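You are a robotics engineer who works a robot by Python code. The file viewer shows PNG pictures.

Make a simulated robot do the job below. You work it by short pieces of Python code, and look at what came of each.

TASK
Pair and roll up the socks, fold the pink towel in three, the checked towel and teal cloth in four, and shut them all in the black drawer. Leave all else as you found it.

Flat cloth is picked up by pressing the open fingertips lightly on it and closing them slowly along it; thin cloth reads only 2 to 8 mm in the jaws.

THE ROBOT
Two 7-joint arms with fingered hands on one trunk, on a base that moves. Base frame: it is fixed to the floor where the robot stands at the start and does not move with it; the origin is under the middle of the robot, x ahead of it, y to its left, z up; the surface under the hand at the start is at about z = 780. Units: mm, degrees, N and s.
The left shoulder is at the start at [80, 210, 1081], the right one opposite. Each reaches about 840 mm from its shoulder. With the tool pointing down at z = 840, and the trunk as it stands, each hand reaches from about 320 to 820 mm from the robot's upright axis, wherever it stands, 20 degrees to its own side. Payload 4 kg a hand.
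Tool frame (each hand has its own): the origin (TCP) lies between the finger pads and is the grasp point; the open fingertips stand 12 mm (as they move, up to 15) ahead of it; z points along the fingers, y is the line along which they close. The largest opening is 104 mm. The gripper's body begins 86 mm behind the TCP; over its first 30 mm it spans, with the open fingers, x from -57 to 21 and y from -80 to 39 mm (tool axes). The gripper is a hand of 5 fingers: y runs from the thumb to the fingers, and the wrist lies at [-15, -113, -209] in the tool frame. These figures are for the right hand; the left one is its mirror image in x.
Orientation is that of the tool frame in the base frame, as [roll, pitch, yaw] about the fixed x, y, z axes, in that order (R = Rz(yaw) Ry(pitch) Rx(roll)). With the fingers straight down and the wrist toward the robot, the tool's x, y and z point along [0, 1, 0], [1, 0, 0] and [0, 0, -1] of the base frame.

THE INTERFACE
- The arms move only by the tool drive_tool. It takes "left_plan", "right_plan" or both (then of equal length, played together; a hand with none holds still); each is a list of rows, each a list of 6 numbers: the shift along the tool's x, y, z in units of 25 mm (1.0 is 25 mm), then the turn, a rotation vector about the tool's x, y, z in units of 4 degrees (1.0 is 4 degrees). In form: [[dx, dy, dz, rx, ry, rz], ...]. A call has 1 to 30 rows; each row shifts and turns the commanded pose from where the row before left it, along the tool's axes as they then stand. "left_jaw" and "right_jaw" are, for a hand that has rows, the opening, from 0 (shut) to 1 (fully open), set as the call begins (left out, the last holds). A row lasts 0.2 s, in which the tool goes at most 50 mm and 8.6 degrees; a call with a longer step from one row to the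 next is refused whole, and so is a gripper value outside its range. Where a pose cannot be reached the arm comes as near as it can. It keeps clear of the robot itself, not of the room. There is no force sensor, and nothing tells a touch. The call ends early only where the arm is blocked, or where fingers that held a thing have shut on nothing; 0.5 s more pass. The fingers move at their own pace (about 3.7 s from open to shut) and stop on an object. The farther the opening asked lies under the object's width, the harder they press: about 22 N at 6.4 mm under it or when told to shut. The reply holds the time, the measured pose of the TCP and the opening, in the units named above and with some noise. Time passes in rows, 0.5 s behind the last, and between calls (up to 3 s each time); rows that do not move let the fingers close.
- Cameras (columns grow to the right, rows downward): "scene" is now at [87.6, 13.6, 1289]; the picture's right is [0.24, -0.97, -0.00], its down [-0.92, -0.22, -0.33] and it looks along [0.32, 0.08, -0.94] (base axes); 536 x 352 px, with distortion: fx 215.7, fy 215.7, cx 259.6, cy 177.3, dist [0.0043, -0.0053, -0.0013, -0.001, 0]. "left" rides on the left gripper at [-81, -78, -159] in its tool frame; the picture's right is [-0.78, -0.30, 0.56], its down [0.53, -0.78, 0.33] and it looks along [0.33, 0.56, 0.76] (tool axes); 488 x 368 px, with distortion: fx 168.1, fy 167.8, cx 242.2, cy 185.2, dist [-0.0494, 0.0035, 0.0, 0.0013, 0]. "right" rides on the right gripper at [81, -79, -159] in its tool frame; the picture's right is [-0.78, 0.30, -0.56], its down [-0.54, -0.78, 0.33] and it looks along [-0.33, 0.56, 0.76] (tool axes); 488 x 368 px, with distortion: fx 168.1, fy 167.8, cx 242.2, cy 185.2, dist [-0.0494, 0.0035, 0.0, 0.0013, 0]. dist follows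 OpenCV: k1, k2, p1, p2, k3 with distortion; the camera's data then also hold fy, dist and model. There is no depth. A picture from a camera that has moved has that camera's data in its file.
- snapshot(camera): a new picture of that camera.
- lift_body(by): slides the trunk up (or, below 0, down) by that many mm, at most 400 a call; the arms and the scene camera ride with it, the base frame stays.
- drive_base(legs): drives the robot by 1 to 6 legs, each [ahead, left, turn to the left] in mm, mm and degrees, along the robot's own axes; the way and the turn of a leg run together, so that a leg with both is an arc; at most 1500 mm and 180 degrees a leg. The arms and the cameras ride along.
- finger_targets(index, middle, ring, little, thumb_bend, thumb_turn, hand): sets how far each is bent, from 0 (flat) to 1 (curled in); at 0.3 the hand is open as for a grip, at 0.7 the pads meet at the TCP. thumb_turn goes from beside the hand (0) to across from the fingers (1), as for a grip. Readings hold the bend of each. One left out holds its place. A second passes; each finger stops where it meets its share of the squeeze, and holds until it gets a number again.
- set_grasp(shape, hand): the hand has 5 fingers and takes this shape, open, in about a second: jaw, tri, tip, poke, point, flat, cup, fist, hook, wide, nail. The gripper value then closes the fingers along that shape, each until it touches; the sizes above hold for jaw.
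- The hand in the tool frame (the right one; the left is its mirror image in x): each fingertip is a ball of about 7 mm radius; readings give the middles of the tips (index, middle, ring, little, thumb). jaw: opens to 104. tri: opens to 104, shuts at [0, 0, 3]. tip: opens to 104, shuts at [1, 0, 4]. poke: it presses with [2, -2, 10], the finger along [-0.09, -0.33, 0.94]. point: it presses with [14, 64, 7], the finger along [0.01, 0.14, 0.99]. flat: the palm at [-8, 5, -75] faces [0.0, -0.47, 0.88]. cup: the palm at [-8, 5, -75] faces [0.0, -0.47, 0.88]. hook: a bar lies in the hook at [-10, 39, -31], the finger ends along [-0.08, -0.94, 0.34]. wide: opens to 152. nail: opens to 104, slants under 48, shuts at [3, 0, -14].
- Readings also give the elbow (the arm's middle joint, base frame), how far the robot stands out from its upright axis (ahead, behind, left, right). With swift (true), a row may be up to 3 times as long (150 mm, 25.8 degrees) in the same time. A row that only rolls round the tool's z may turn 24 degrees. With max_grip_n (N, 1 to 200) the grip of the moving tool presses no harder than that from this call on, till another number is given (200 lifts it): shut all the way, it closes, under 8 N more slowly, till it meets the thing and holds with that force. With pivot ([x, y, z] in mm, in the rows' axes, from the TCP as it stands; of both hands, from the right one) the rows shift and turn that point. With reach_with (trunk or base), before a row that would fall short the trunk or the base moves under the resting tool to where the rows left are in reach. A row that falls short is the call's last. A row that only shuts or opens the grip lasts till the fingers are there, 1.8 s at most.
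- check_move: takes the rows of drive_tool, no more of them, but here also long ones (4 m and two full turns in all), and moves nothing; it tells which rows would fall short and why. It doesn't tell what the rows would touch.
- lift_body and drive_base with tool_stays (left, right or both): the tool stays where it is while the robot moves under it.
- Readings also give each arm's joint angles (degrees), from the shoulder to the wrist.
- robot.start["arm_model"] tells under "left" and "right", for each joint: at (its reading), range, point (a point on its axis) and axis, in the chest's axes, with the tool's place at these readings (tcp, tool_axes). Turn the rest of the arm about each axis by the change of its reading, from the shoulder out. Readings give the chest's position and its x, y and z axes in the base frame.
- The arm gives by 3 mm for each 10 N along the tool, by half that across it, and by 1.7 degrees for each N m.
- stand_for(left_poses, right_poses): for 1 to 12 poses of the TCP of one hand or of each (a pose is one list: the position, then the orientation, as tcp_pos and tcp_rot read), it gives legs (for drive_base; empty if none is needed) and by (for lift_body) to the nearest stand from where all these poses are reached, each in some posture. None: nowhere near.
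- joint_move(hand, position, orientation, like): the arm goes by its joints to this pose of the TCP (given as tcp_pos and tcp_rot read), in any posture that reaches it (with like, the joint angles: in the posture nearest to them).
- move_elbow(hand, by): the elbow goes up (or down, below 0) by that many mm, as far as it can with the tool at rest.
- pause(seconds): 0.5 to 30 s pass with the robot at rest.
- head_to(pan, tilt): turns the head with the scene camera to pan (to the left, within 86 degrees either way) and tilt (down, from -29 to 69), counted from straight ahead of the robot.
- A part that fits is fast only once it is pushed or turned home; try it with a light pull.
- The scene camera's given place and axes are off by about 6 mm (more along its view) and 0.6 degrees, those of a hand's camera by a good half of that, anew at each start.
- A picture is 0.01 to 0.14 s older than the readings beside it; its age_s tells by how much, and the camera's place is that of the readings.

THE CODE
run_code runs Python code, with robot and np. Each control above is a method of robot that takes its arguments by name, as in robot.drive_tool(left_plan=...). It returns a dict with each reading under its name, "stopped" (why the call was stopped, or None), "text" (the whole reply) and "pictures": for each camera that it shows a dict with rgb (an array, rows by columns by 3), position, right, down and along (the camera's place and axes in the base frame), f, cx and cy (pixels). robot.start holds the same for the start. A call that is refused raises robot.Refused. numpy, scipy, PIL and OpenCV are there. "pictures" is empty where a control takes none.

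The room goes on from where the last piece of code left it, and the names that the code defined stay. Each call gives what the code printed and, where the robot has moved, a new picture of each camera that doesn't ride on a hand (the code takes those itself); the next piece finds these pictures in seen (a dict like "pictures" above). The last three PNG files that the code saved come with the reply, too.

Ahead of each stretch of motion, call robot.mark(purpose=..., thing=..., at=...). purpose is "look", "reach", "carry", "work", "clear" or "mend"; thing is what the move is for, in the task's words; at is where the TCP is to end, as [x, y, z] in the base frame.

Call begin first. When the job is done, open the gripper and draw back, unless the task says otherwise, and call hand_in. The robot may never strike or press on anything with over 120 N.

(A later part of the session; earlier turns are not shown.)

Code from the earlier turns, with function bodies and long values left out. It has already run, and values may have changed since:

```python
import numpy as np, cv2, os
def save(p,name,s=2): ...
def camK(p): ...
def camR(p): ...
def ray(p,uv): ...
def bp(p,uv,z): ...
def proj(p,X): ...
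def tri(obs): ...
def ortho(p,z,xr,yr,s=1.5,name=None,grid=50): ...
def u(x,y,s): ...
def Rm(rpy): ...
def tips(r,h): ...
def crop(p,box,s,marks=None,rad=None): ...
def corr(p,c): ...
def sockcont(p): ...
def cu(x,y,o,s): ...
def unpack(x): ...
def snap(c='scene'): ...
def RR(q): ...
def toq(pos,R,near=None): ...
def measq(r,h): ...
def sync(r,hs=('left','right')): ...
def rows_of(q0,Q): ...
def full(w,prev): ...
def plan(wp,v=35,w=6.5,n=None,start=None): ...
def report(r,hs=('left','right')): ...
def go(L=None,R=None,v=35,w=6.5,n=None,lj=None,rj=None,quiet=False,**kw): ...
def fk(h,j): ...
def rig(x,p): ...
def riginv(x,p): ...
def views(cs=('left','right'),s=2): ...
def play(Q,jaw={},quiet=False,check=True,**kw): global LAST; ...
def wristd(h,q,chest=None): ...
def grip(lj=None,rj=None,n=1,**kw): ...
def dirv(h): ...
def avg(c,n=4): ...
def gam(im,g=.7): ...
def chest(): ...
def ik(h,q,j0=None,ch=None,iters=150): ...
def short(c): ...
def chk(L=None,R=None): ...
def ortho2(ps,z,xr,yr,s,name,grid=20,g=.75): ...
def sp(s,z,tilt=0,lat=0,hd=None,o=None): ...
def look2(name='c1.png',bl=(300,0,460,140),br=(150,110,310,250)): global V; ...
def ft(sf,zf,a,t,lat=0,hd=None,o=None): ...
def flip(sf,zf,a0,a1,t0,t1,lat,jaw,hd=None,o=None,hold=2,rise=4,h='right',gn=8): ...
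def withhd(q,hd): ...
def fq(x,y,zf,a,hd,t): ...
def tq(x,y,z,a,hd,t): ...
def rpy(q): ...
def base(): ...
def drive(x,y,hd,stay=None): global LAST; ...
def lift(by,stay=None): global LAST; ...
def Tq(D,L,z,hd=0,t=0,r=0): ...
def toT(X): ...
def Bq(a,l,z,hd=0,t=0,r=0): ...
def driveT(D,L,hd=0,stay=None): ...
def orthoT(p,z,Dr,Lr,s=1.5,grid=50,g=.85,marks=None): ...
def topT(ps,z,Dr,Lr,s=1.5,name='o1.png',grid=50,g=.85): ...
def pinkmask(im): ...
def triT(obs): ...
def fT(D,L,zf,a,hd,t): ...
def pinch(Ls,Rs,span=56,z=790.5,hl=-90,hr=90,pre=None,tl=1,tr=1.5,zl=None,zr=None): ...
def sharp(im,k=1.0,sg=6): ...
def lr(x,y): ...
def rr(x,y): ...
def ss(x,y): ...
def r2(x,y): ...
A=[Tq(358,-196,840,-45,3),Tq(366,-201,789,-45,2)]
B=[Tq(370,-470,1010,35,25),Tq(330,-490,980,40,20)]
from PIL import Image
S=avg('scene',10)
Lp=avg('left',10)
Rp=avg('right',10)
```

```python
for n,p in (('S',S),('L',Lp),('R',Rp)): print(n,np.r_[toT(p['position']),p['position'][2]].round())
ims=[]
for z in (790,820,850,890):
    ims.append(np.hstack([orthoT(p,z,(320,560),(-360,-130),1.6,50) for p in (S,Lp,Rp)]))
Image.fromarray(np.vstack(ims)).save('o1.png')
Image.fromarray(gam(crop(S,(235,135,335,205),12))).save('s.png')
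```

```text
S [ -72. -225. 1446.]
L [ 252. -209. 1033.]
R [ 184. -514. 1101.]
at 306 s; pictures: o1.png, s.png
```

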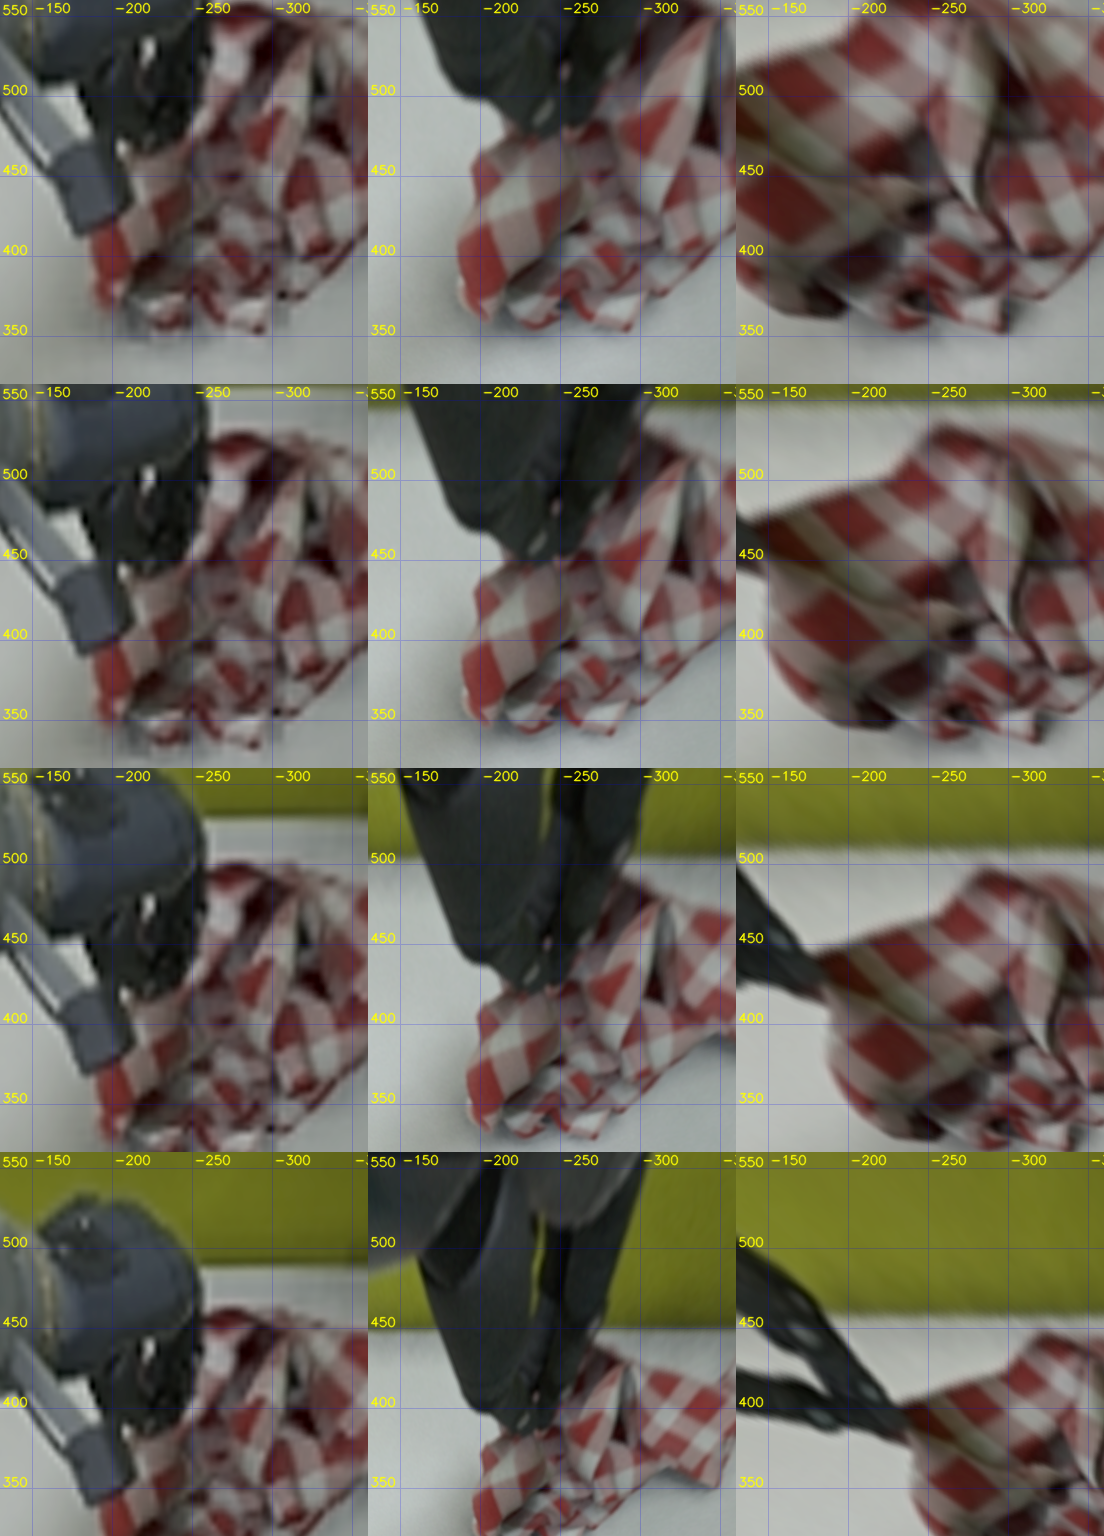

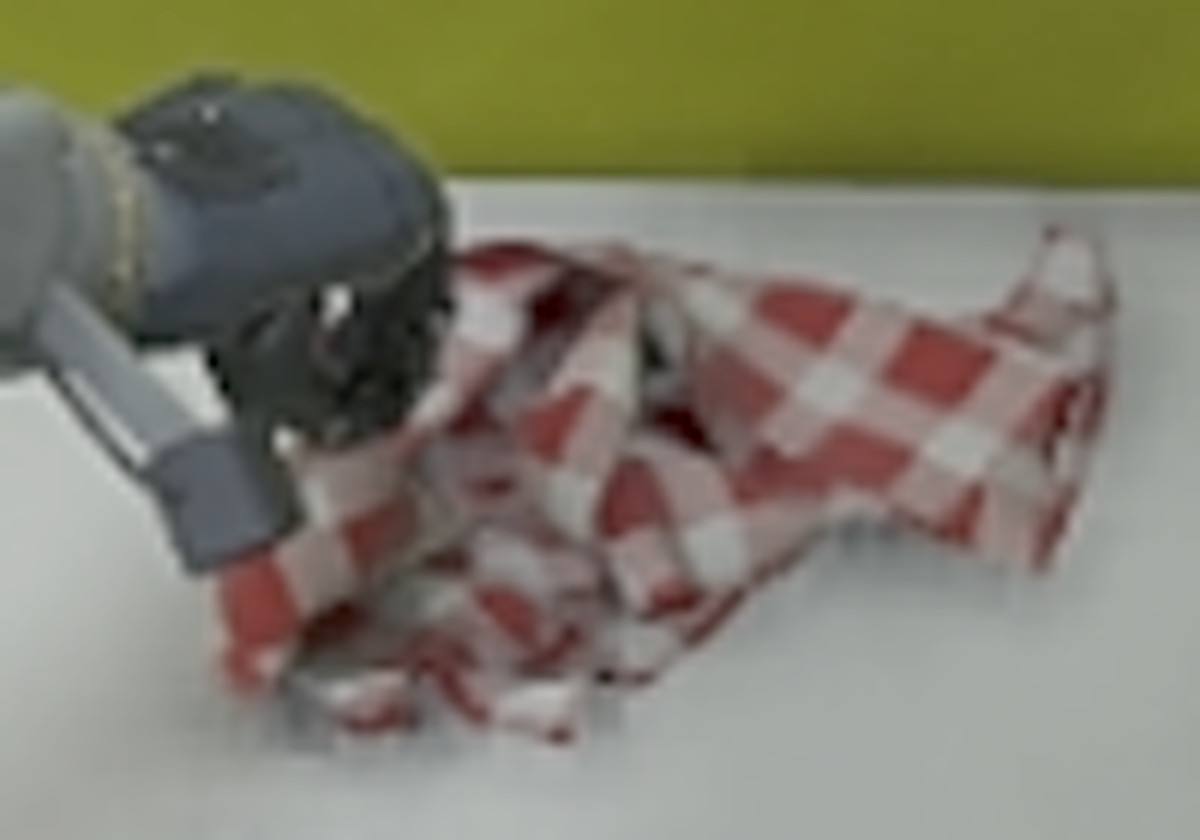

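```python
q1=Tq(380,-215,1020,-40,25); q2=Tq(370,-190,1150,-35,45)
print(chk(L=[q1,q2])['text'] if isinstance(chk(L=[q1,q2]),dict) else '')
robot.mark(purpose='carry',thing='checked towel',at=q2[:3].round().tolist())
r=go(L=[q1,q2],v=22)
print(r['left_fingertips'])
S=avg('scene',4); Lp=avg('left',4); Rp=avg('right',4)
save(Lp,'l.png'); save(Rp,'r.png'); save(S,'s.png')
```

```text
['every row is in reach']

left t 308.9 q [684.2, -141.3, 1149.2, -27.5, 44.9, -0.1] err [0.6, -1.2, -0.8, -0.0, -0.1, -0.1] w 0.0 elb [344.0, -40.0, 954.0]
[[-4.0, 9.3, 4.3], [9.0, 2.2, 2.9], [27.4, 0.3, 0.1], [43.9, 3.5, -12.0], [-1.1, 1.2, 1.3]]
at 311 s; pictures: scene, l.png, r.png, s.png
```

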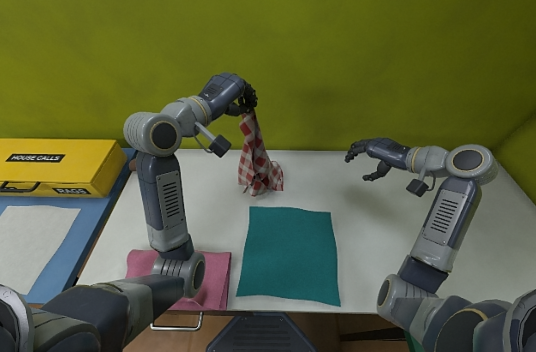

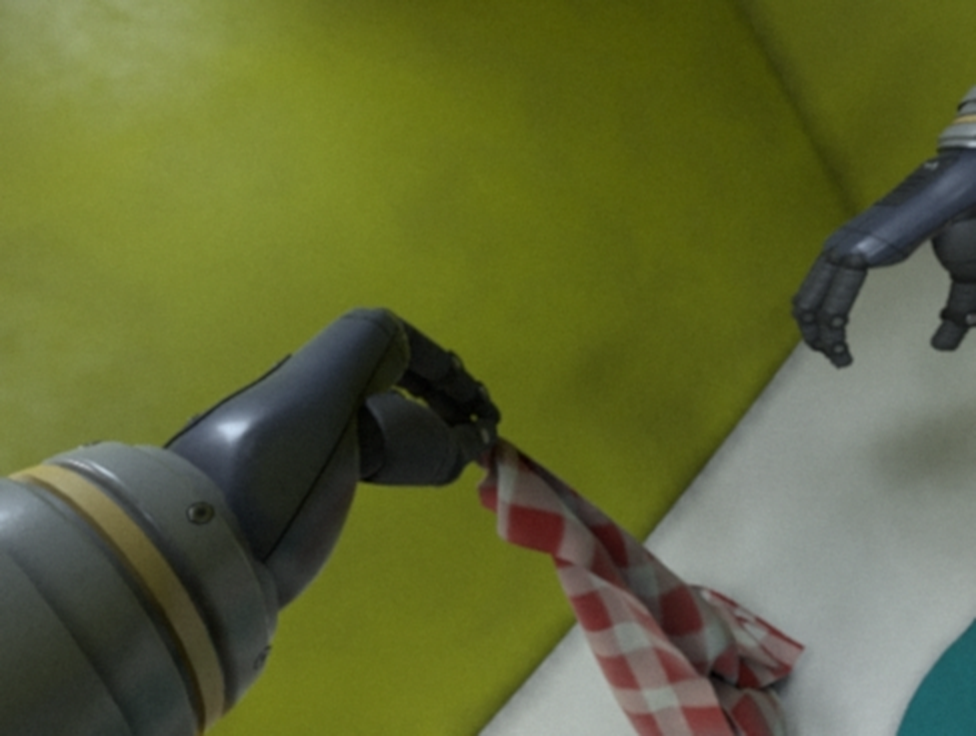

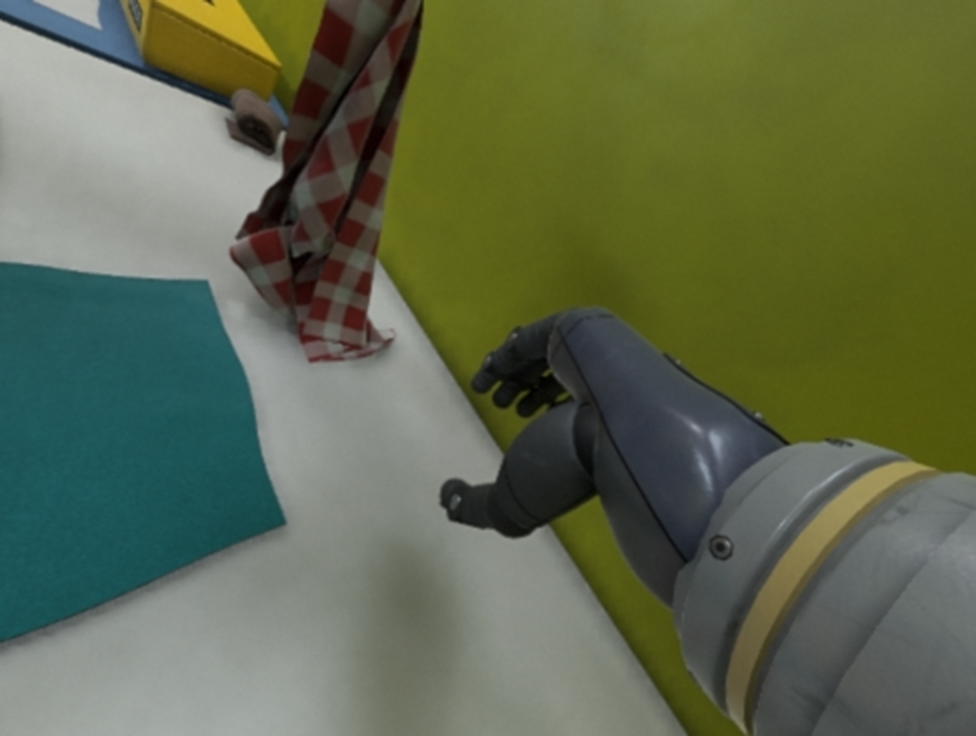

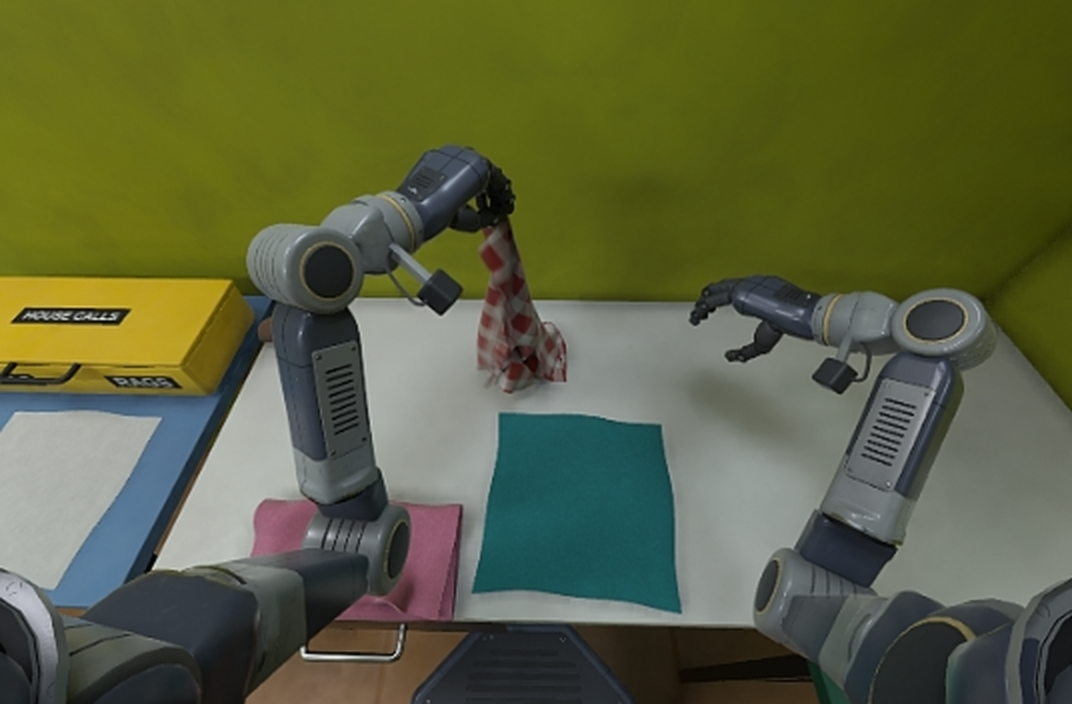

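```python
S=avg('scene',10); Lp=avg('left',10); Rp=avg('right',10)
Image.fromarray(gam(crop(Lp,(230,205,415,368),6))).save('l.png')
Image.fromarray(gam(crop(Rp,(105,0,225,190),7),.7)).save('r.png')
Image.fromarray(gam(crop(S,(228,100,298,205),12))).save('s.png')
```

```text
at 311 s; pictures: l.png, r.png, s.png
```

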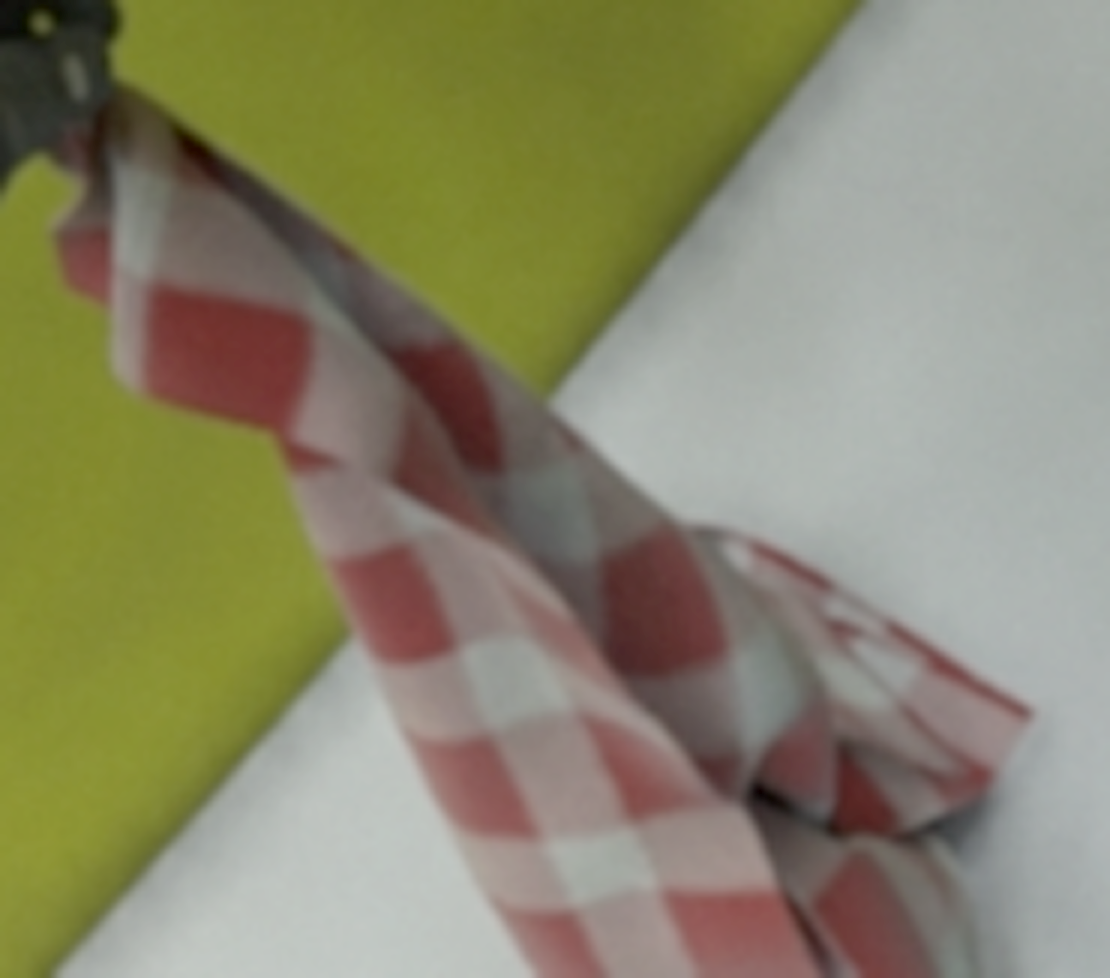

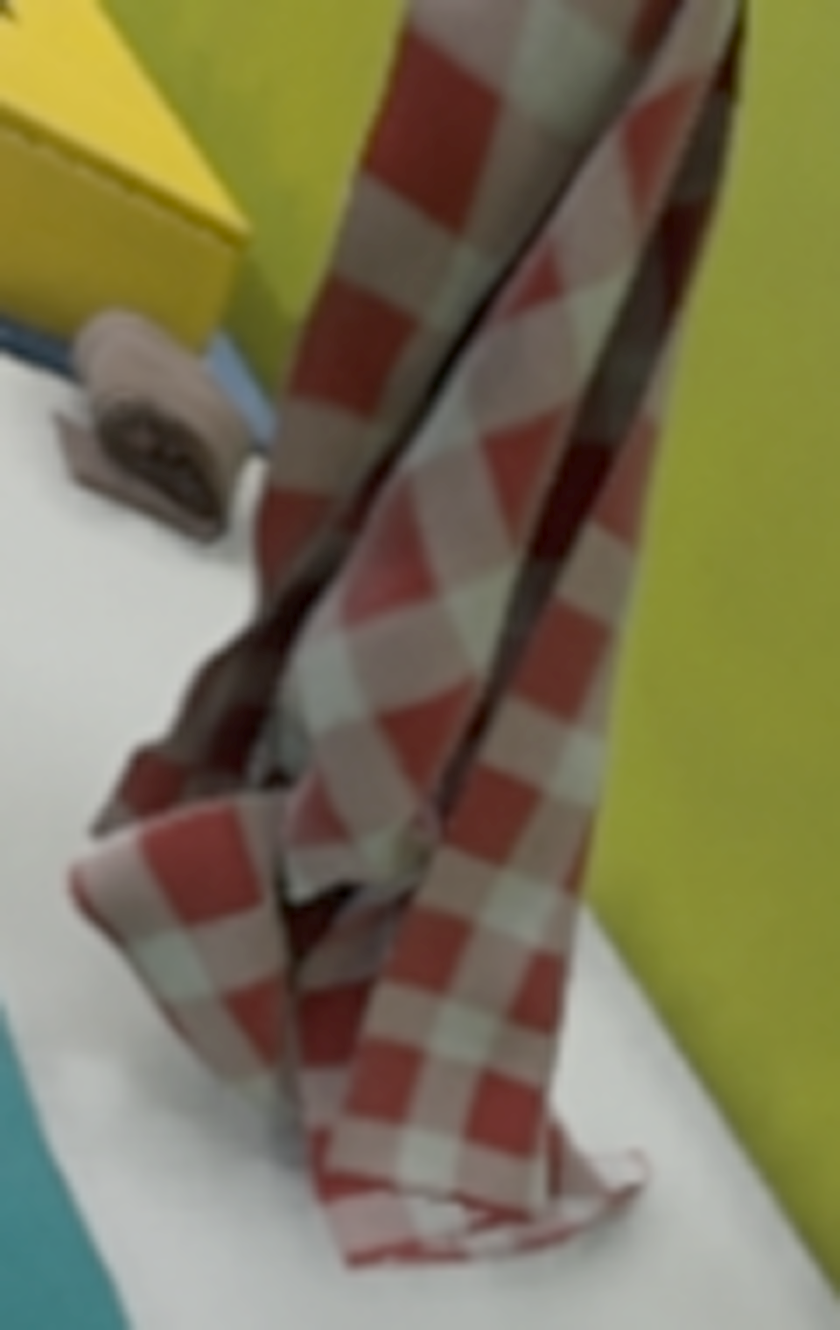

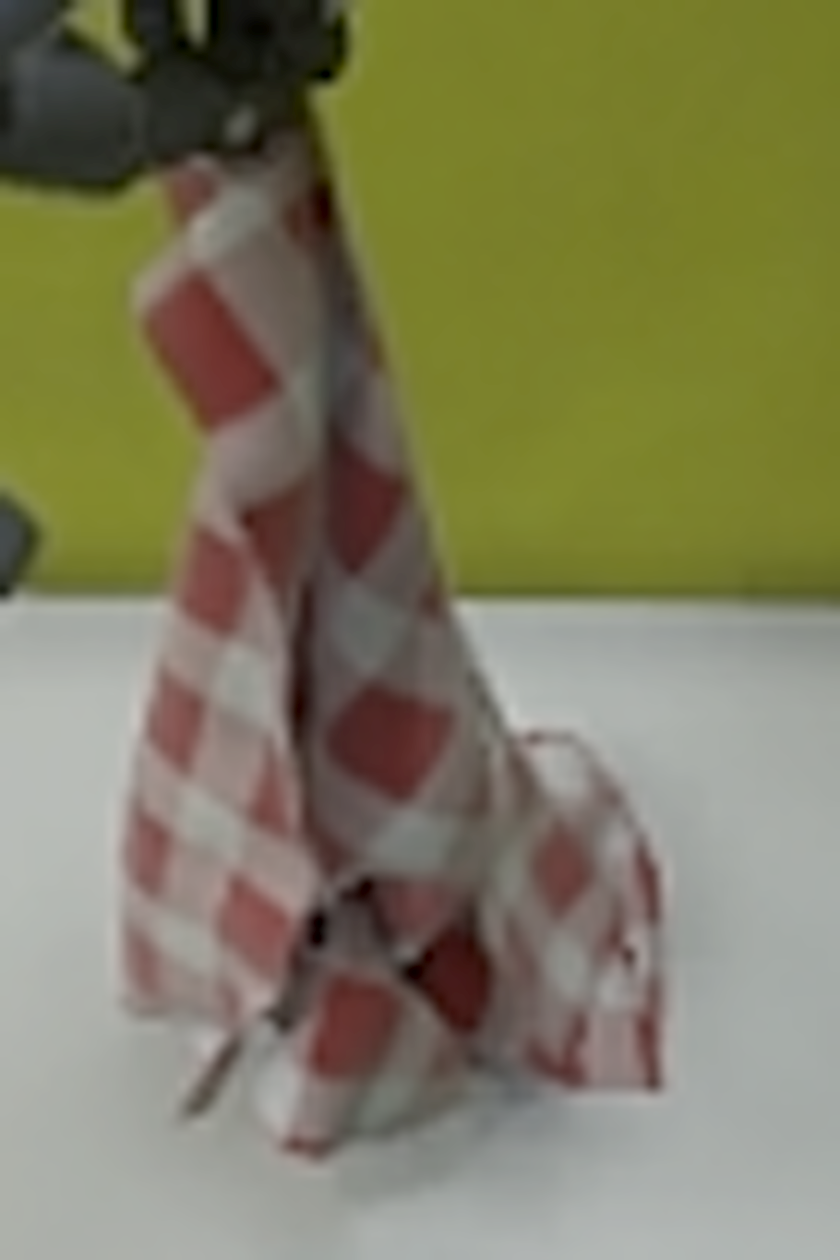

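```python
q2=Tq(370,-200,1320,-35,70)
robot.mark(purpose='carry',thing='checked towel',at=q2[:3].round().tolist())
r=go(L=[q2],v=22)
print(r['left_fingertips'])
S=avg('scene',8); Lp=avg('left',8); Rp=avg('right',8)
Image.fromarray(gam(crop(Rp,(105,0,225,190),7),.7)).save('r.png')
Image.fromarray(gam(crop(S,(218,20,308,205),7))).save('s.png')
save(Lp,'l.png')
```

```text
left t 312.8 q [686.4, -151.8, 1318.7, -27.8, 69.9, -0.0] err [1.5, -1.8, -1.3, -0.3, -0.1, -0.0] w 0.0 elb [399.0, -52.0, 997.0]
[[-4.0, 9.3, 4.3], [9.0, 2.2, 2.9], [27.4, 0.3, 0.1], [43.9, 3.5, -12.0], [-1.1, 1.2, 1.3]]
at 317 s; pictures: scene, r.png, s.png, l.png
```

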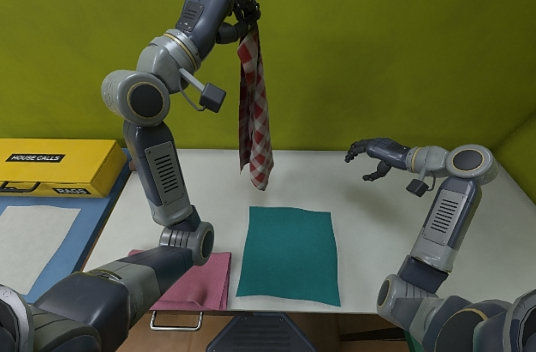

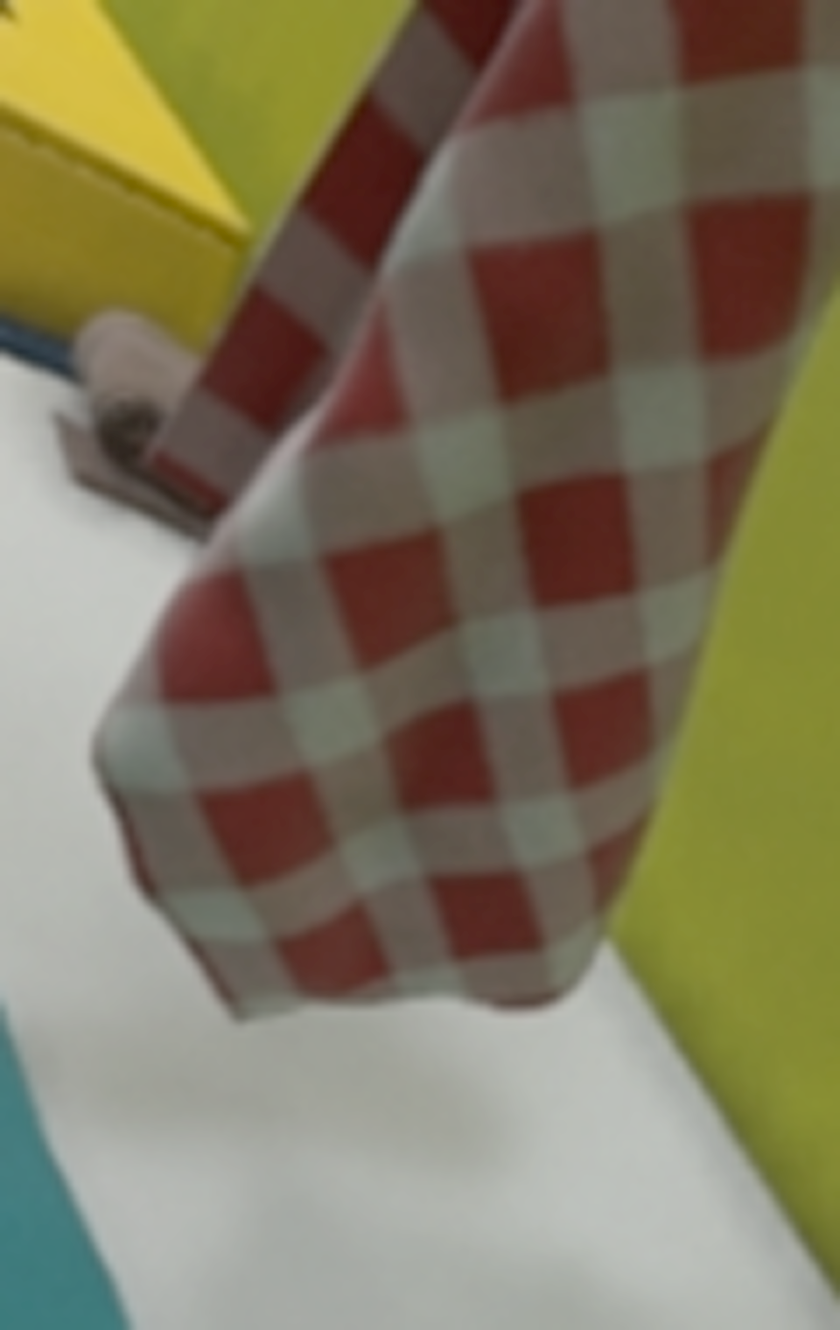

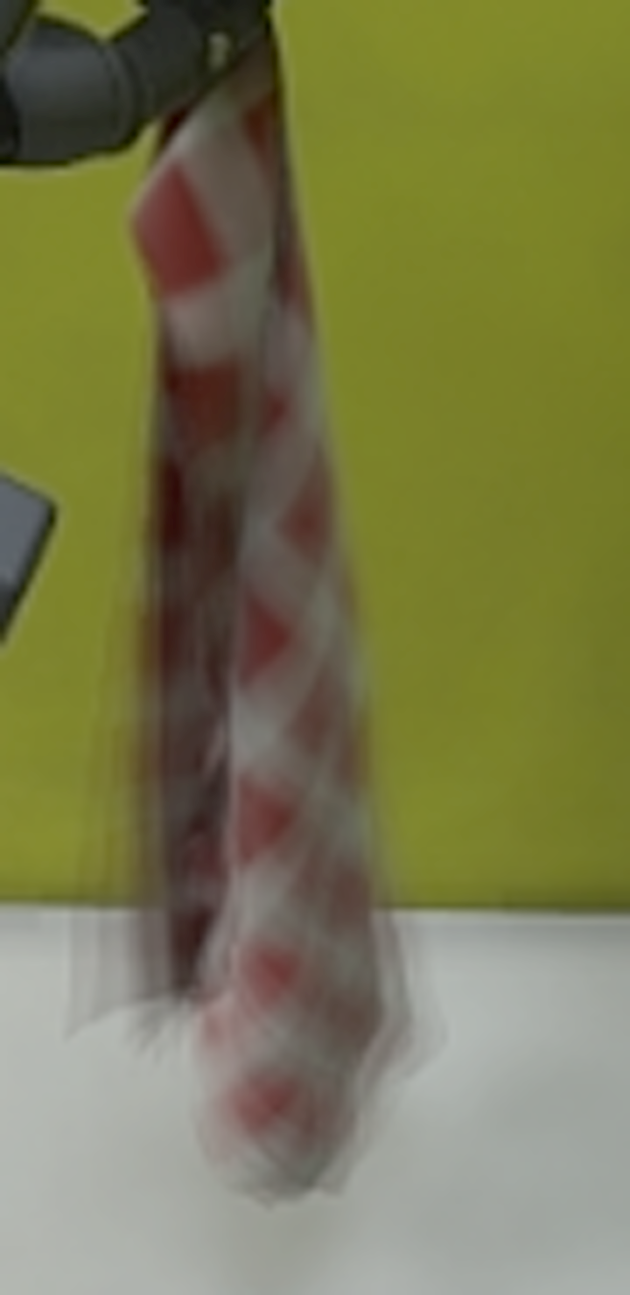

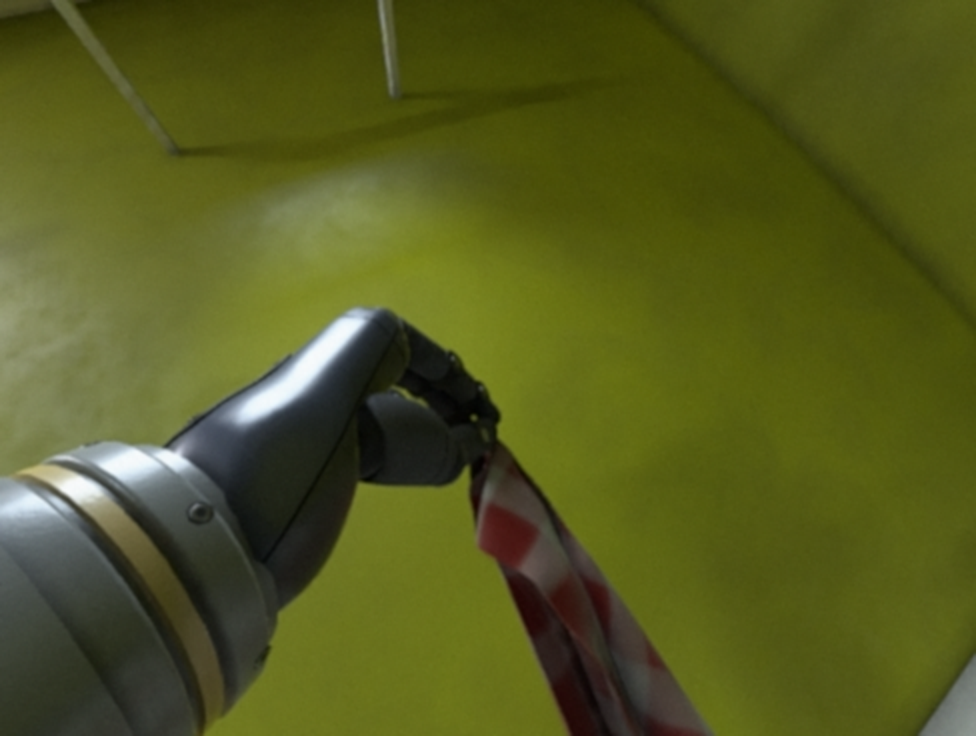

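```python
S1=snap('scene'); R1=snap('right'); S2=snap('scene'); R2=snap('right')
Image.fromarray(gam(np.hstack([crop(p,(100,0,240,190),5) for p in (R1,R2)]),.7)).save('r.png')
Image.fromarray(gam(np.hstack([crop(p,(218,20,308,205),6) for p in (S1,S2)]))).save('s.png')
```

```text
at 317 s; pictures: r.png, s.png
```

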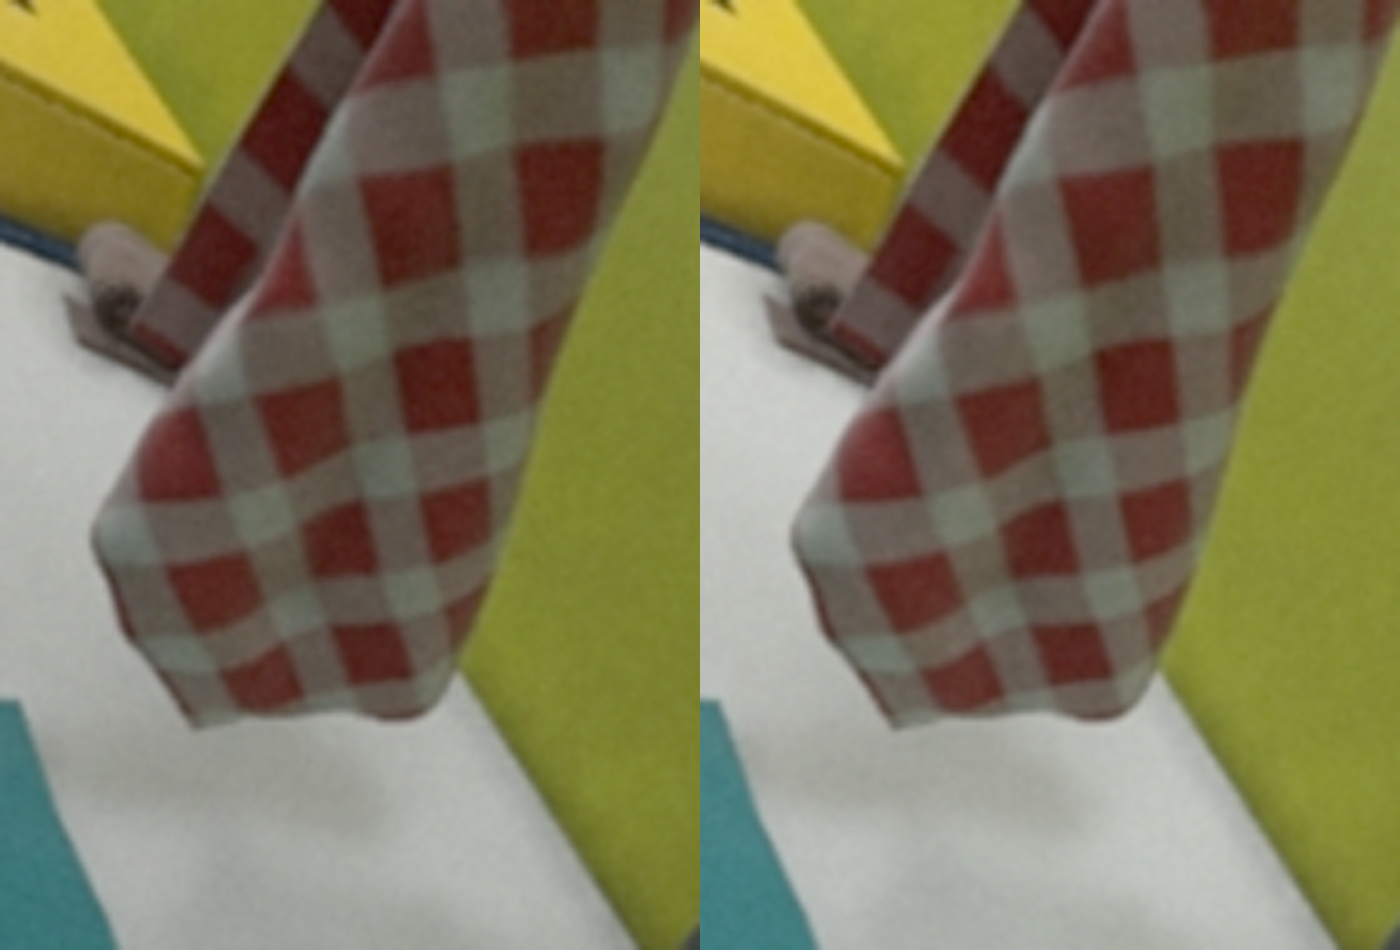

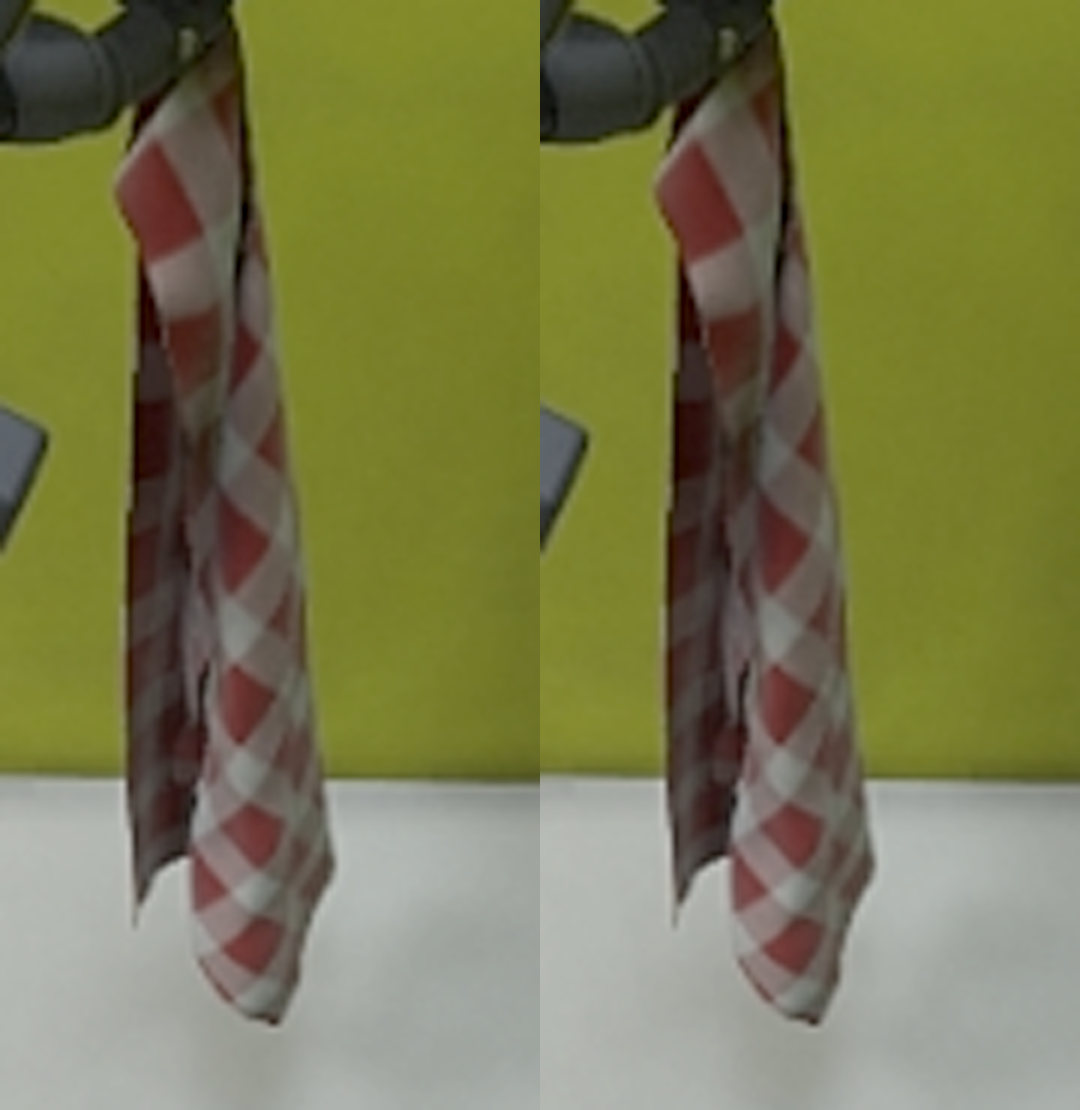

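```python
S=avg('scene',10); Lp=avg('left',10); Rp=avg('right',10)
oS=(218,20); oR=(100,0)
A_=triT([(S,cu(277,1022,oS,6)),(Rp,cu(195,730,oR,5))]); print('A',A_)
B_=triT([(S,cu(135,922,oS,6)),(Rp,cu(130,325,oR,5))]); print('B',B_)
print('front bulge',triT([(S,cu(195,880,oS,6)),(Rp,cu(92,540,oR,5))]))
print('back bulge',triT([(S,cu(335,870,oS,6)),(Rp,cu(430,712,oR,5))]))
Image.fromarray(gam(crop(S,(230,140,290,200),16),.8)).save('s.png')
Image.fromarray(gam(crop(Lp,(215,200,375,368),6),.7)).save('l.png')
save(Rp,'r.png')
```

```text
A (array([ 359.5, -228. ,  822.2]), array([0.5, 0.9]))
B (array([ 325.2, -157.3,  952.1]), array([0.3, 0.5]))
front bulge (array([ 344.5, -188.5,  908.4]), array([11.4, 19.7]))
back bulge (array([ 435.7, -261.8,  874.3]), array([1.2, 1.9]))
at 317 s; pictures: s.png, l.png, r.png
```

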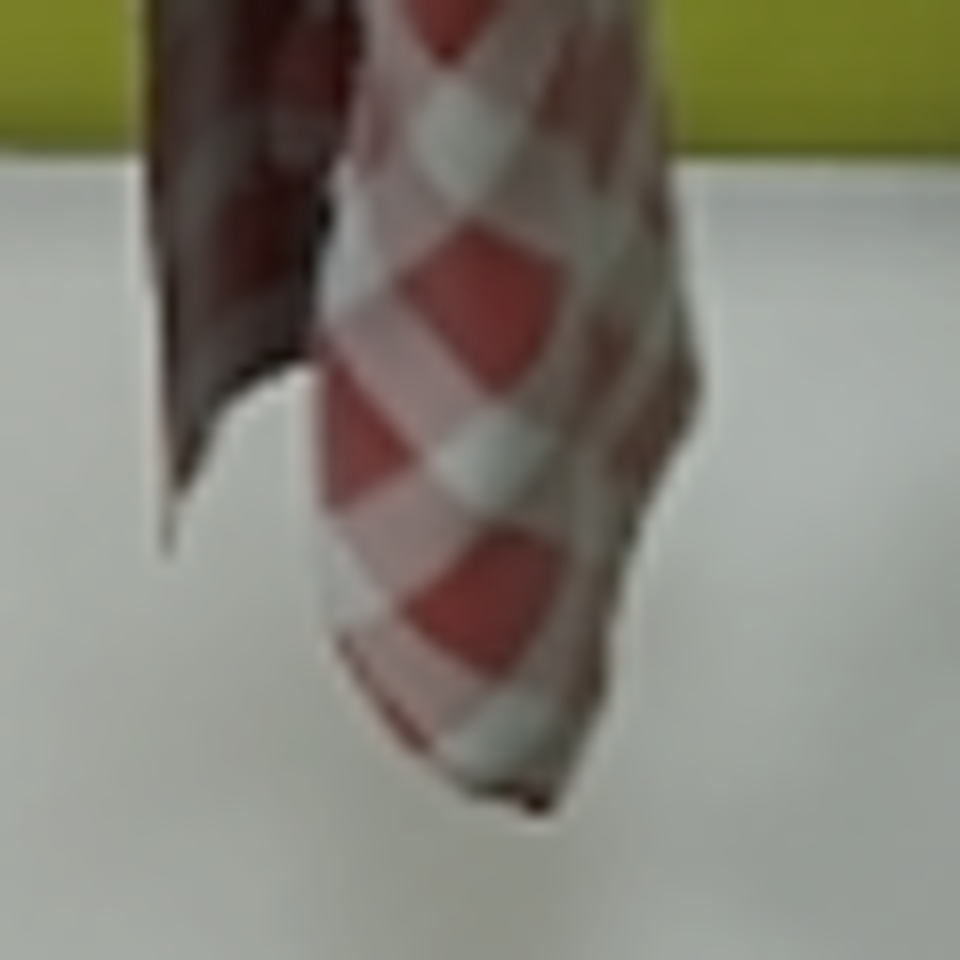

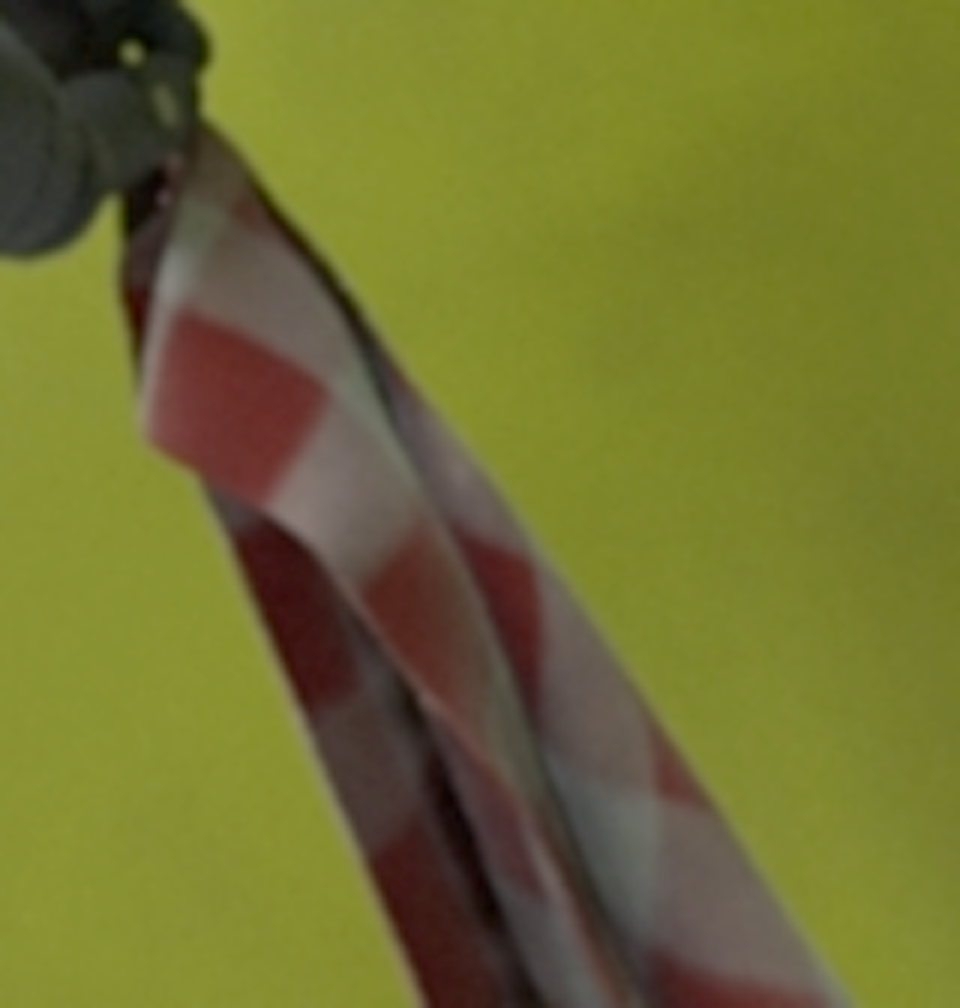

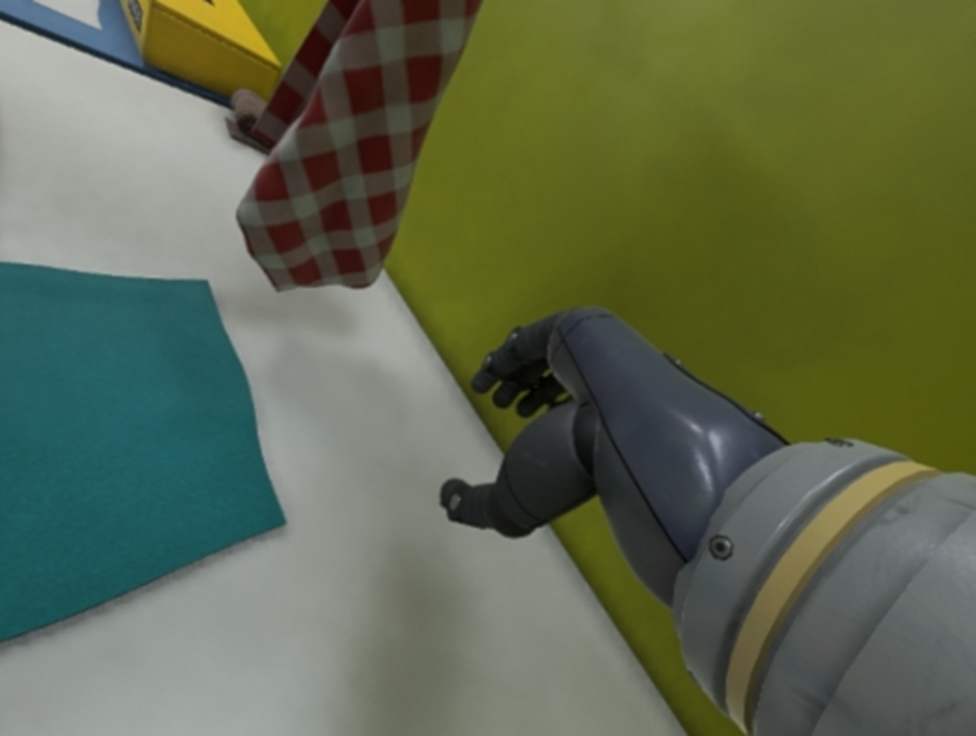

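```python
Lw=[Tq(379,-182,1280,-35,66),Tq(445,-58,1160,-30,50)]
Rw=[Tq(333,-450,960,55,15),Tq(345,-290,875,100,2)]
print(chk(L=Lw,R=Rw))
robot.mark(purpose='work',thing='checked towel',at=Lw[-1][:3].round().tolist())
r=go(L=Lw,R=Rw,n=[3,9],rj=.45)
```

```text
['every row is in reach']
True
Traceback (most recent call last):
  File "code91", line 5, in <module>
    r=go(L=Lw,R=Rw,n=[3,9],rj=.45)
  File "code7", line 70, in go
    return play(plan(wp,v,w,n),jaw,quiet,**kw)
                ~~~~^^^^^^^^^^
  File "code7", line 35, in plan
    tt=np.linspace(0,t[-1],N+1)[1:]
                           ~^~
TypeError: can only concatenate list (not "int") to list
at 317 s; pictures: scene
```

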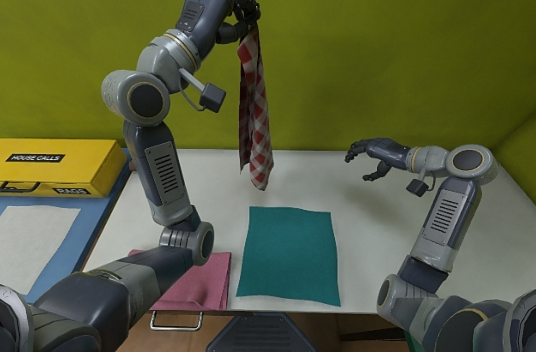

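```python
r=go(L=Lw,R=Rw,v=24,rj=.45)
print(r['left_fingertips'][4])
```

```text
left t 320.1 q [742.0, -0.3, 1158.4, -22.9, 49.8, 0.3] err [1.2, -0.9, -1.6, -0.4, -0.2, 0.3] w 0.0 elb [369.0, 5.0, 973.0]
right t 320.1 q [674.0, -243.2, 874.7, 107.3, 1.9, 0.1] err [2.1, -0.7, -0.3, -0.2, -0.1, 0.1] w 46.5 elb [458.0, -473.0, 997.0]
[0.0, 0.7, 1.2]
at 320 s; pictures: scene
```

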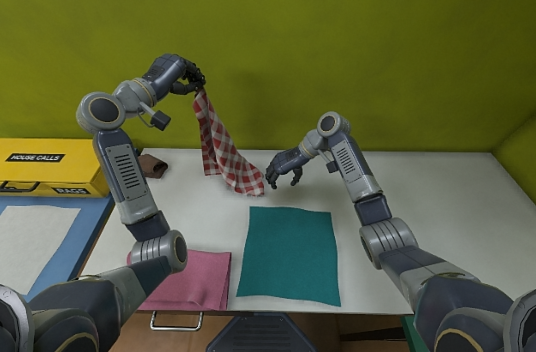

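```python
S=avg('scene',6); Lp=avg('left',6); Rp=avg('right',6)
save(Rp,'r.png'); save(Lp,'l.png')
topT([S,Rp],782,(280,600),(-300,40),s=2,name='o1.png')
```

```text
at 323 s; pictures: r.png, l.png, o1.png
```

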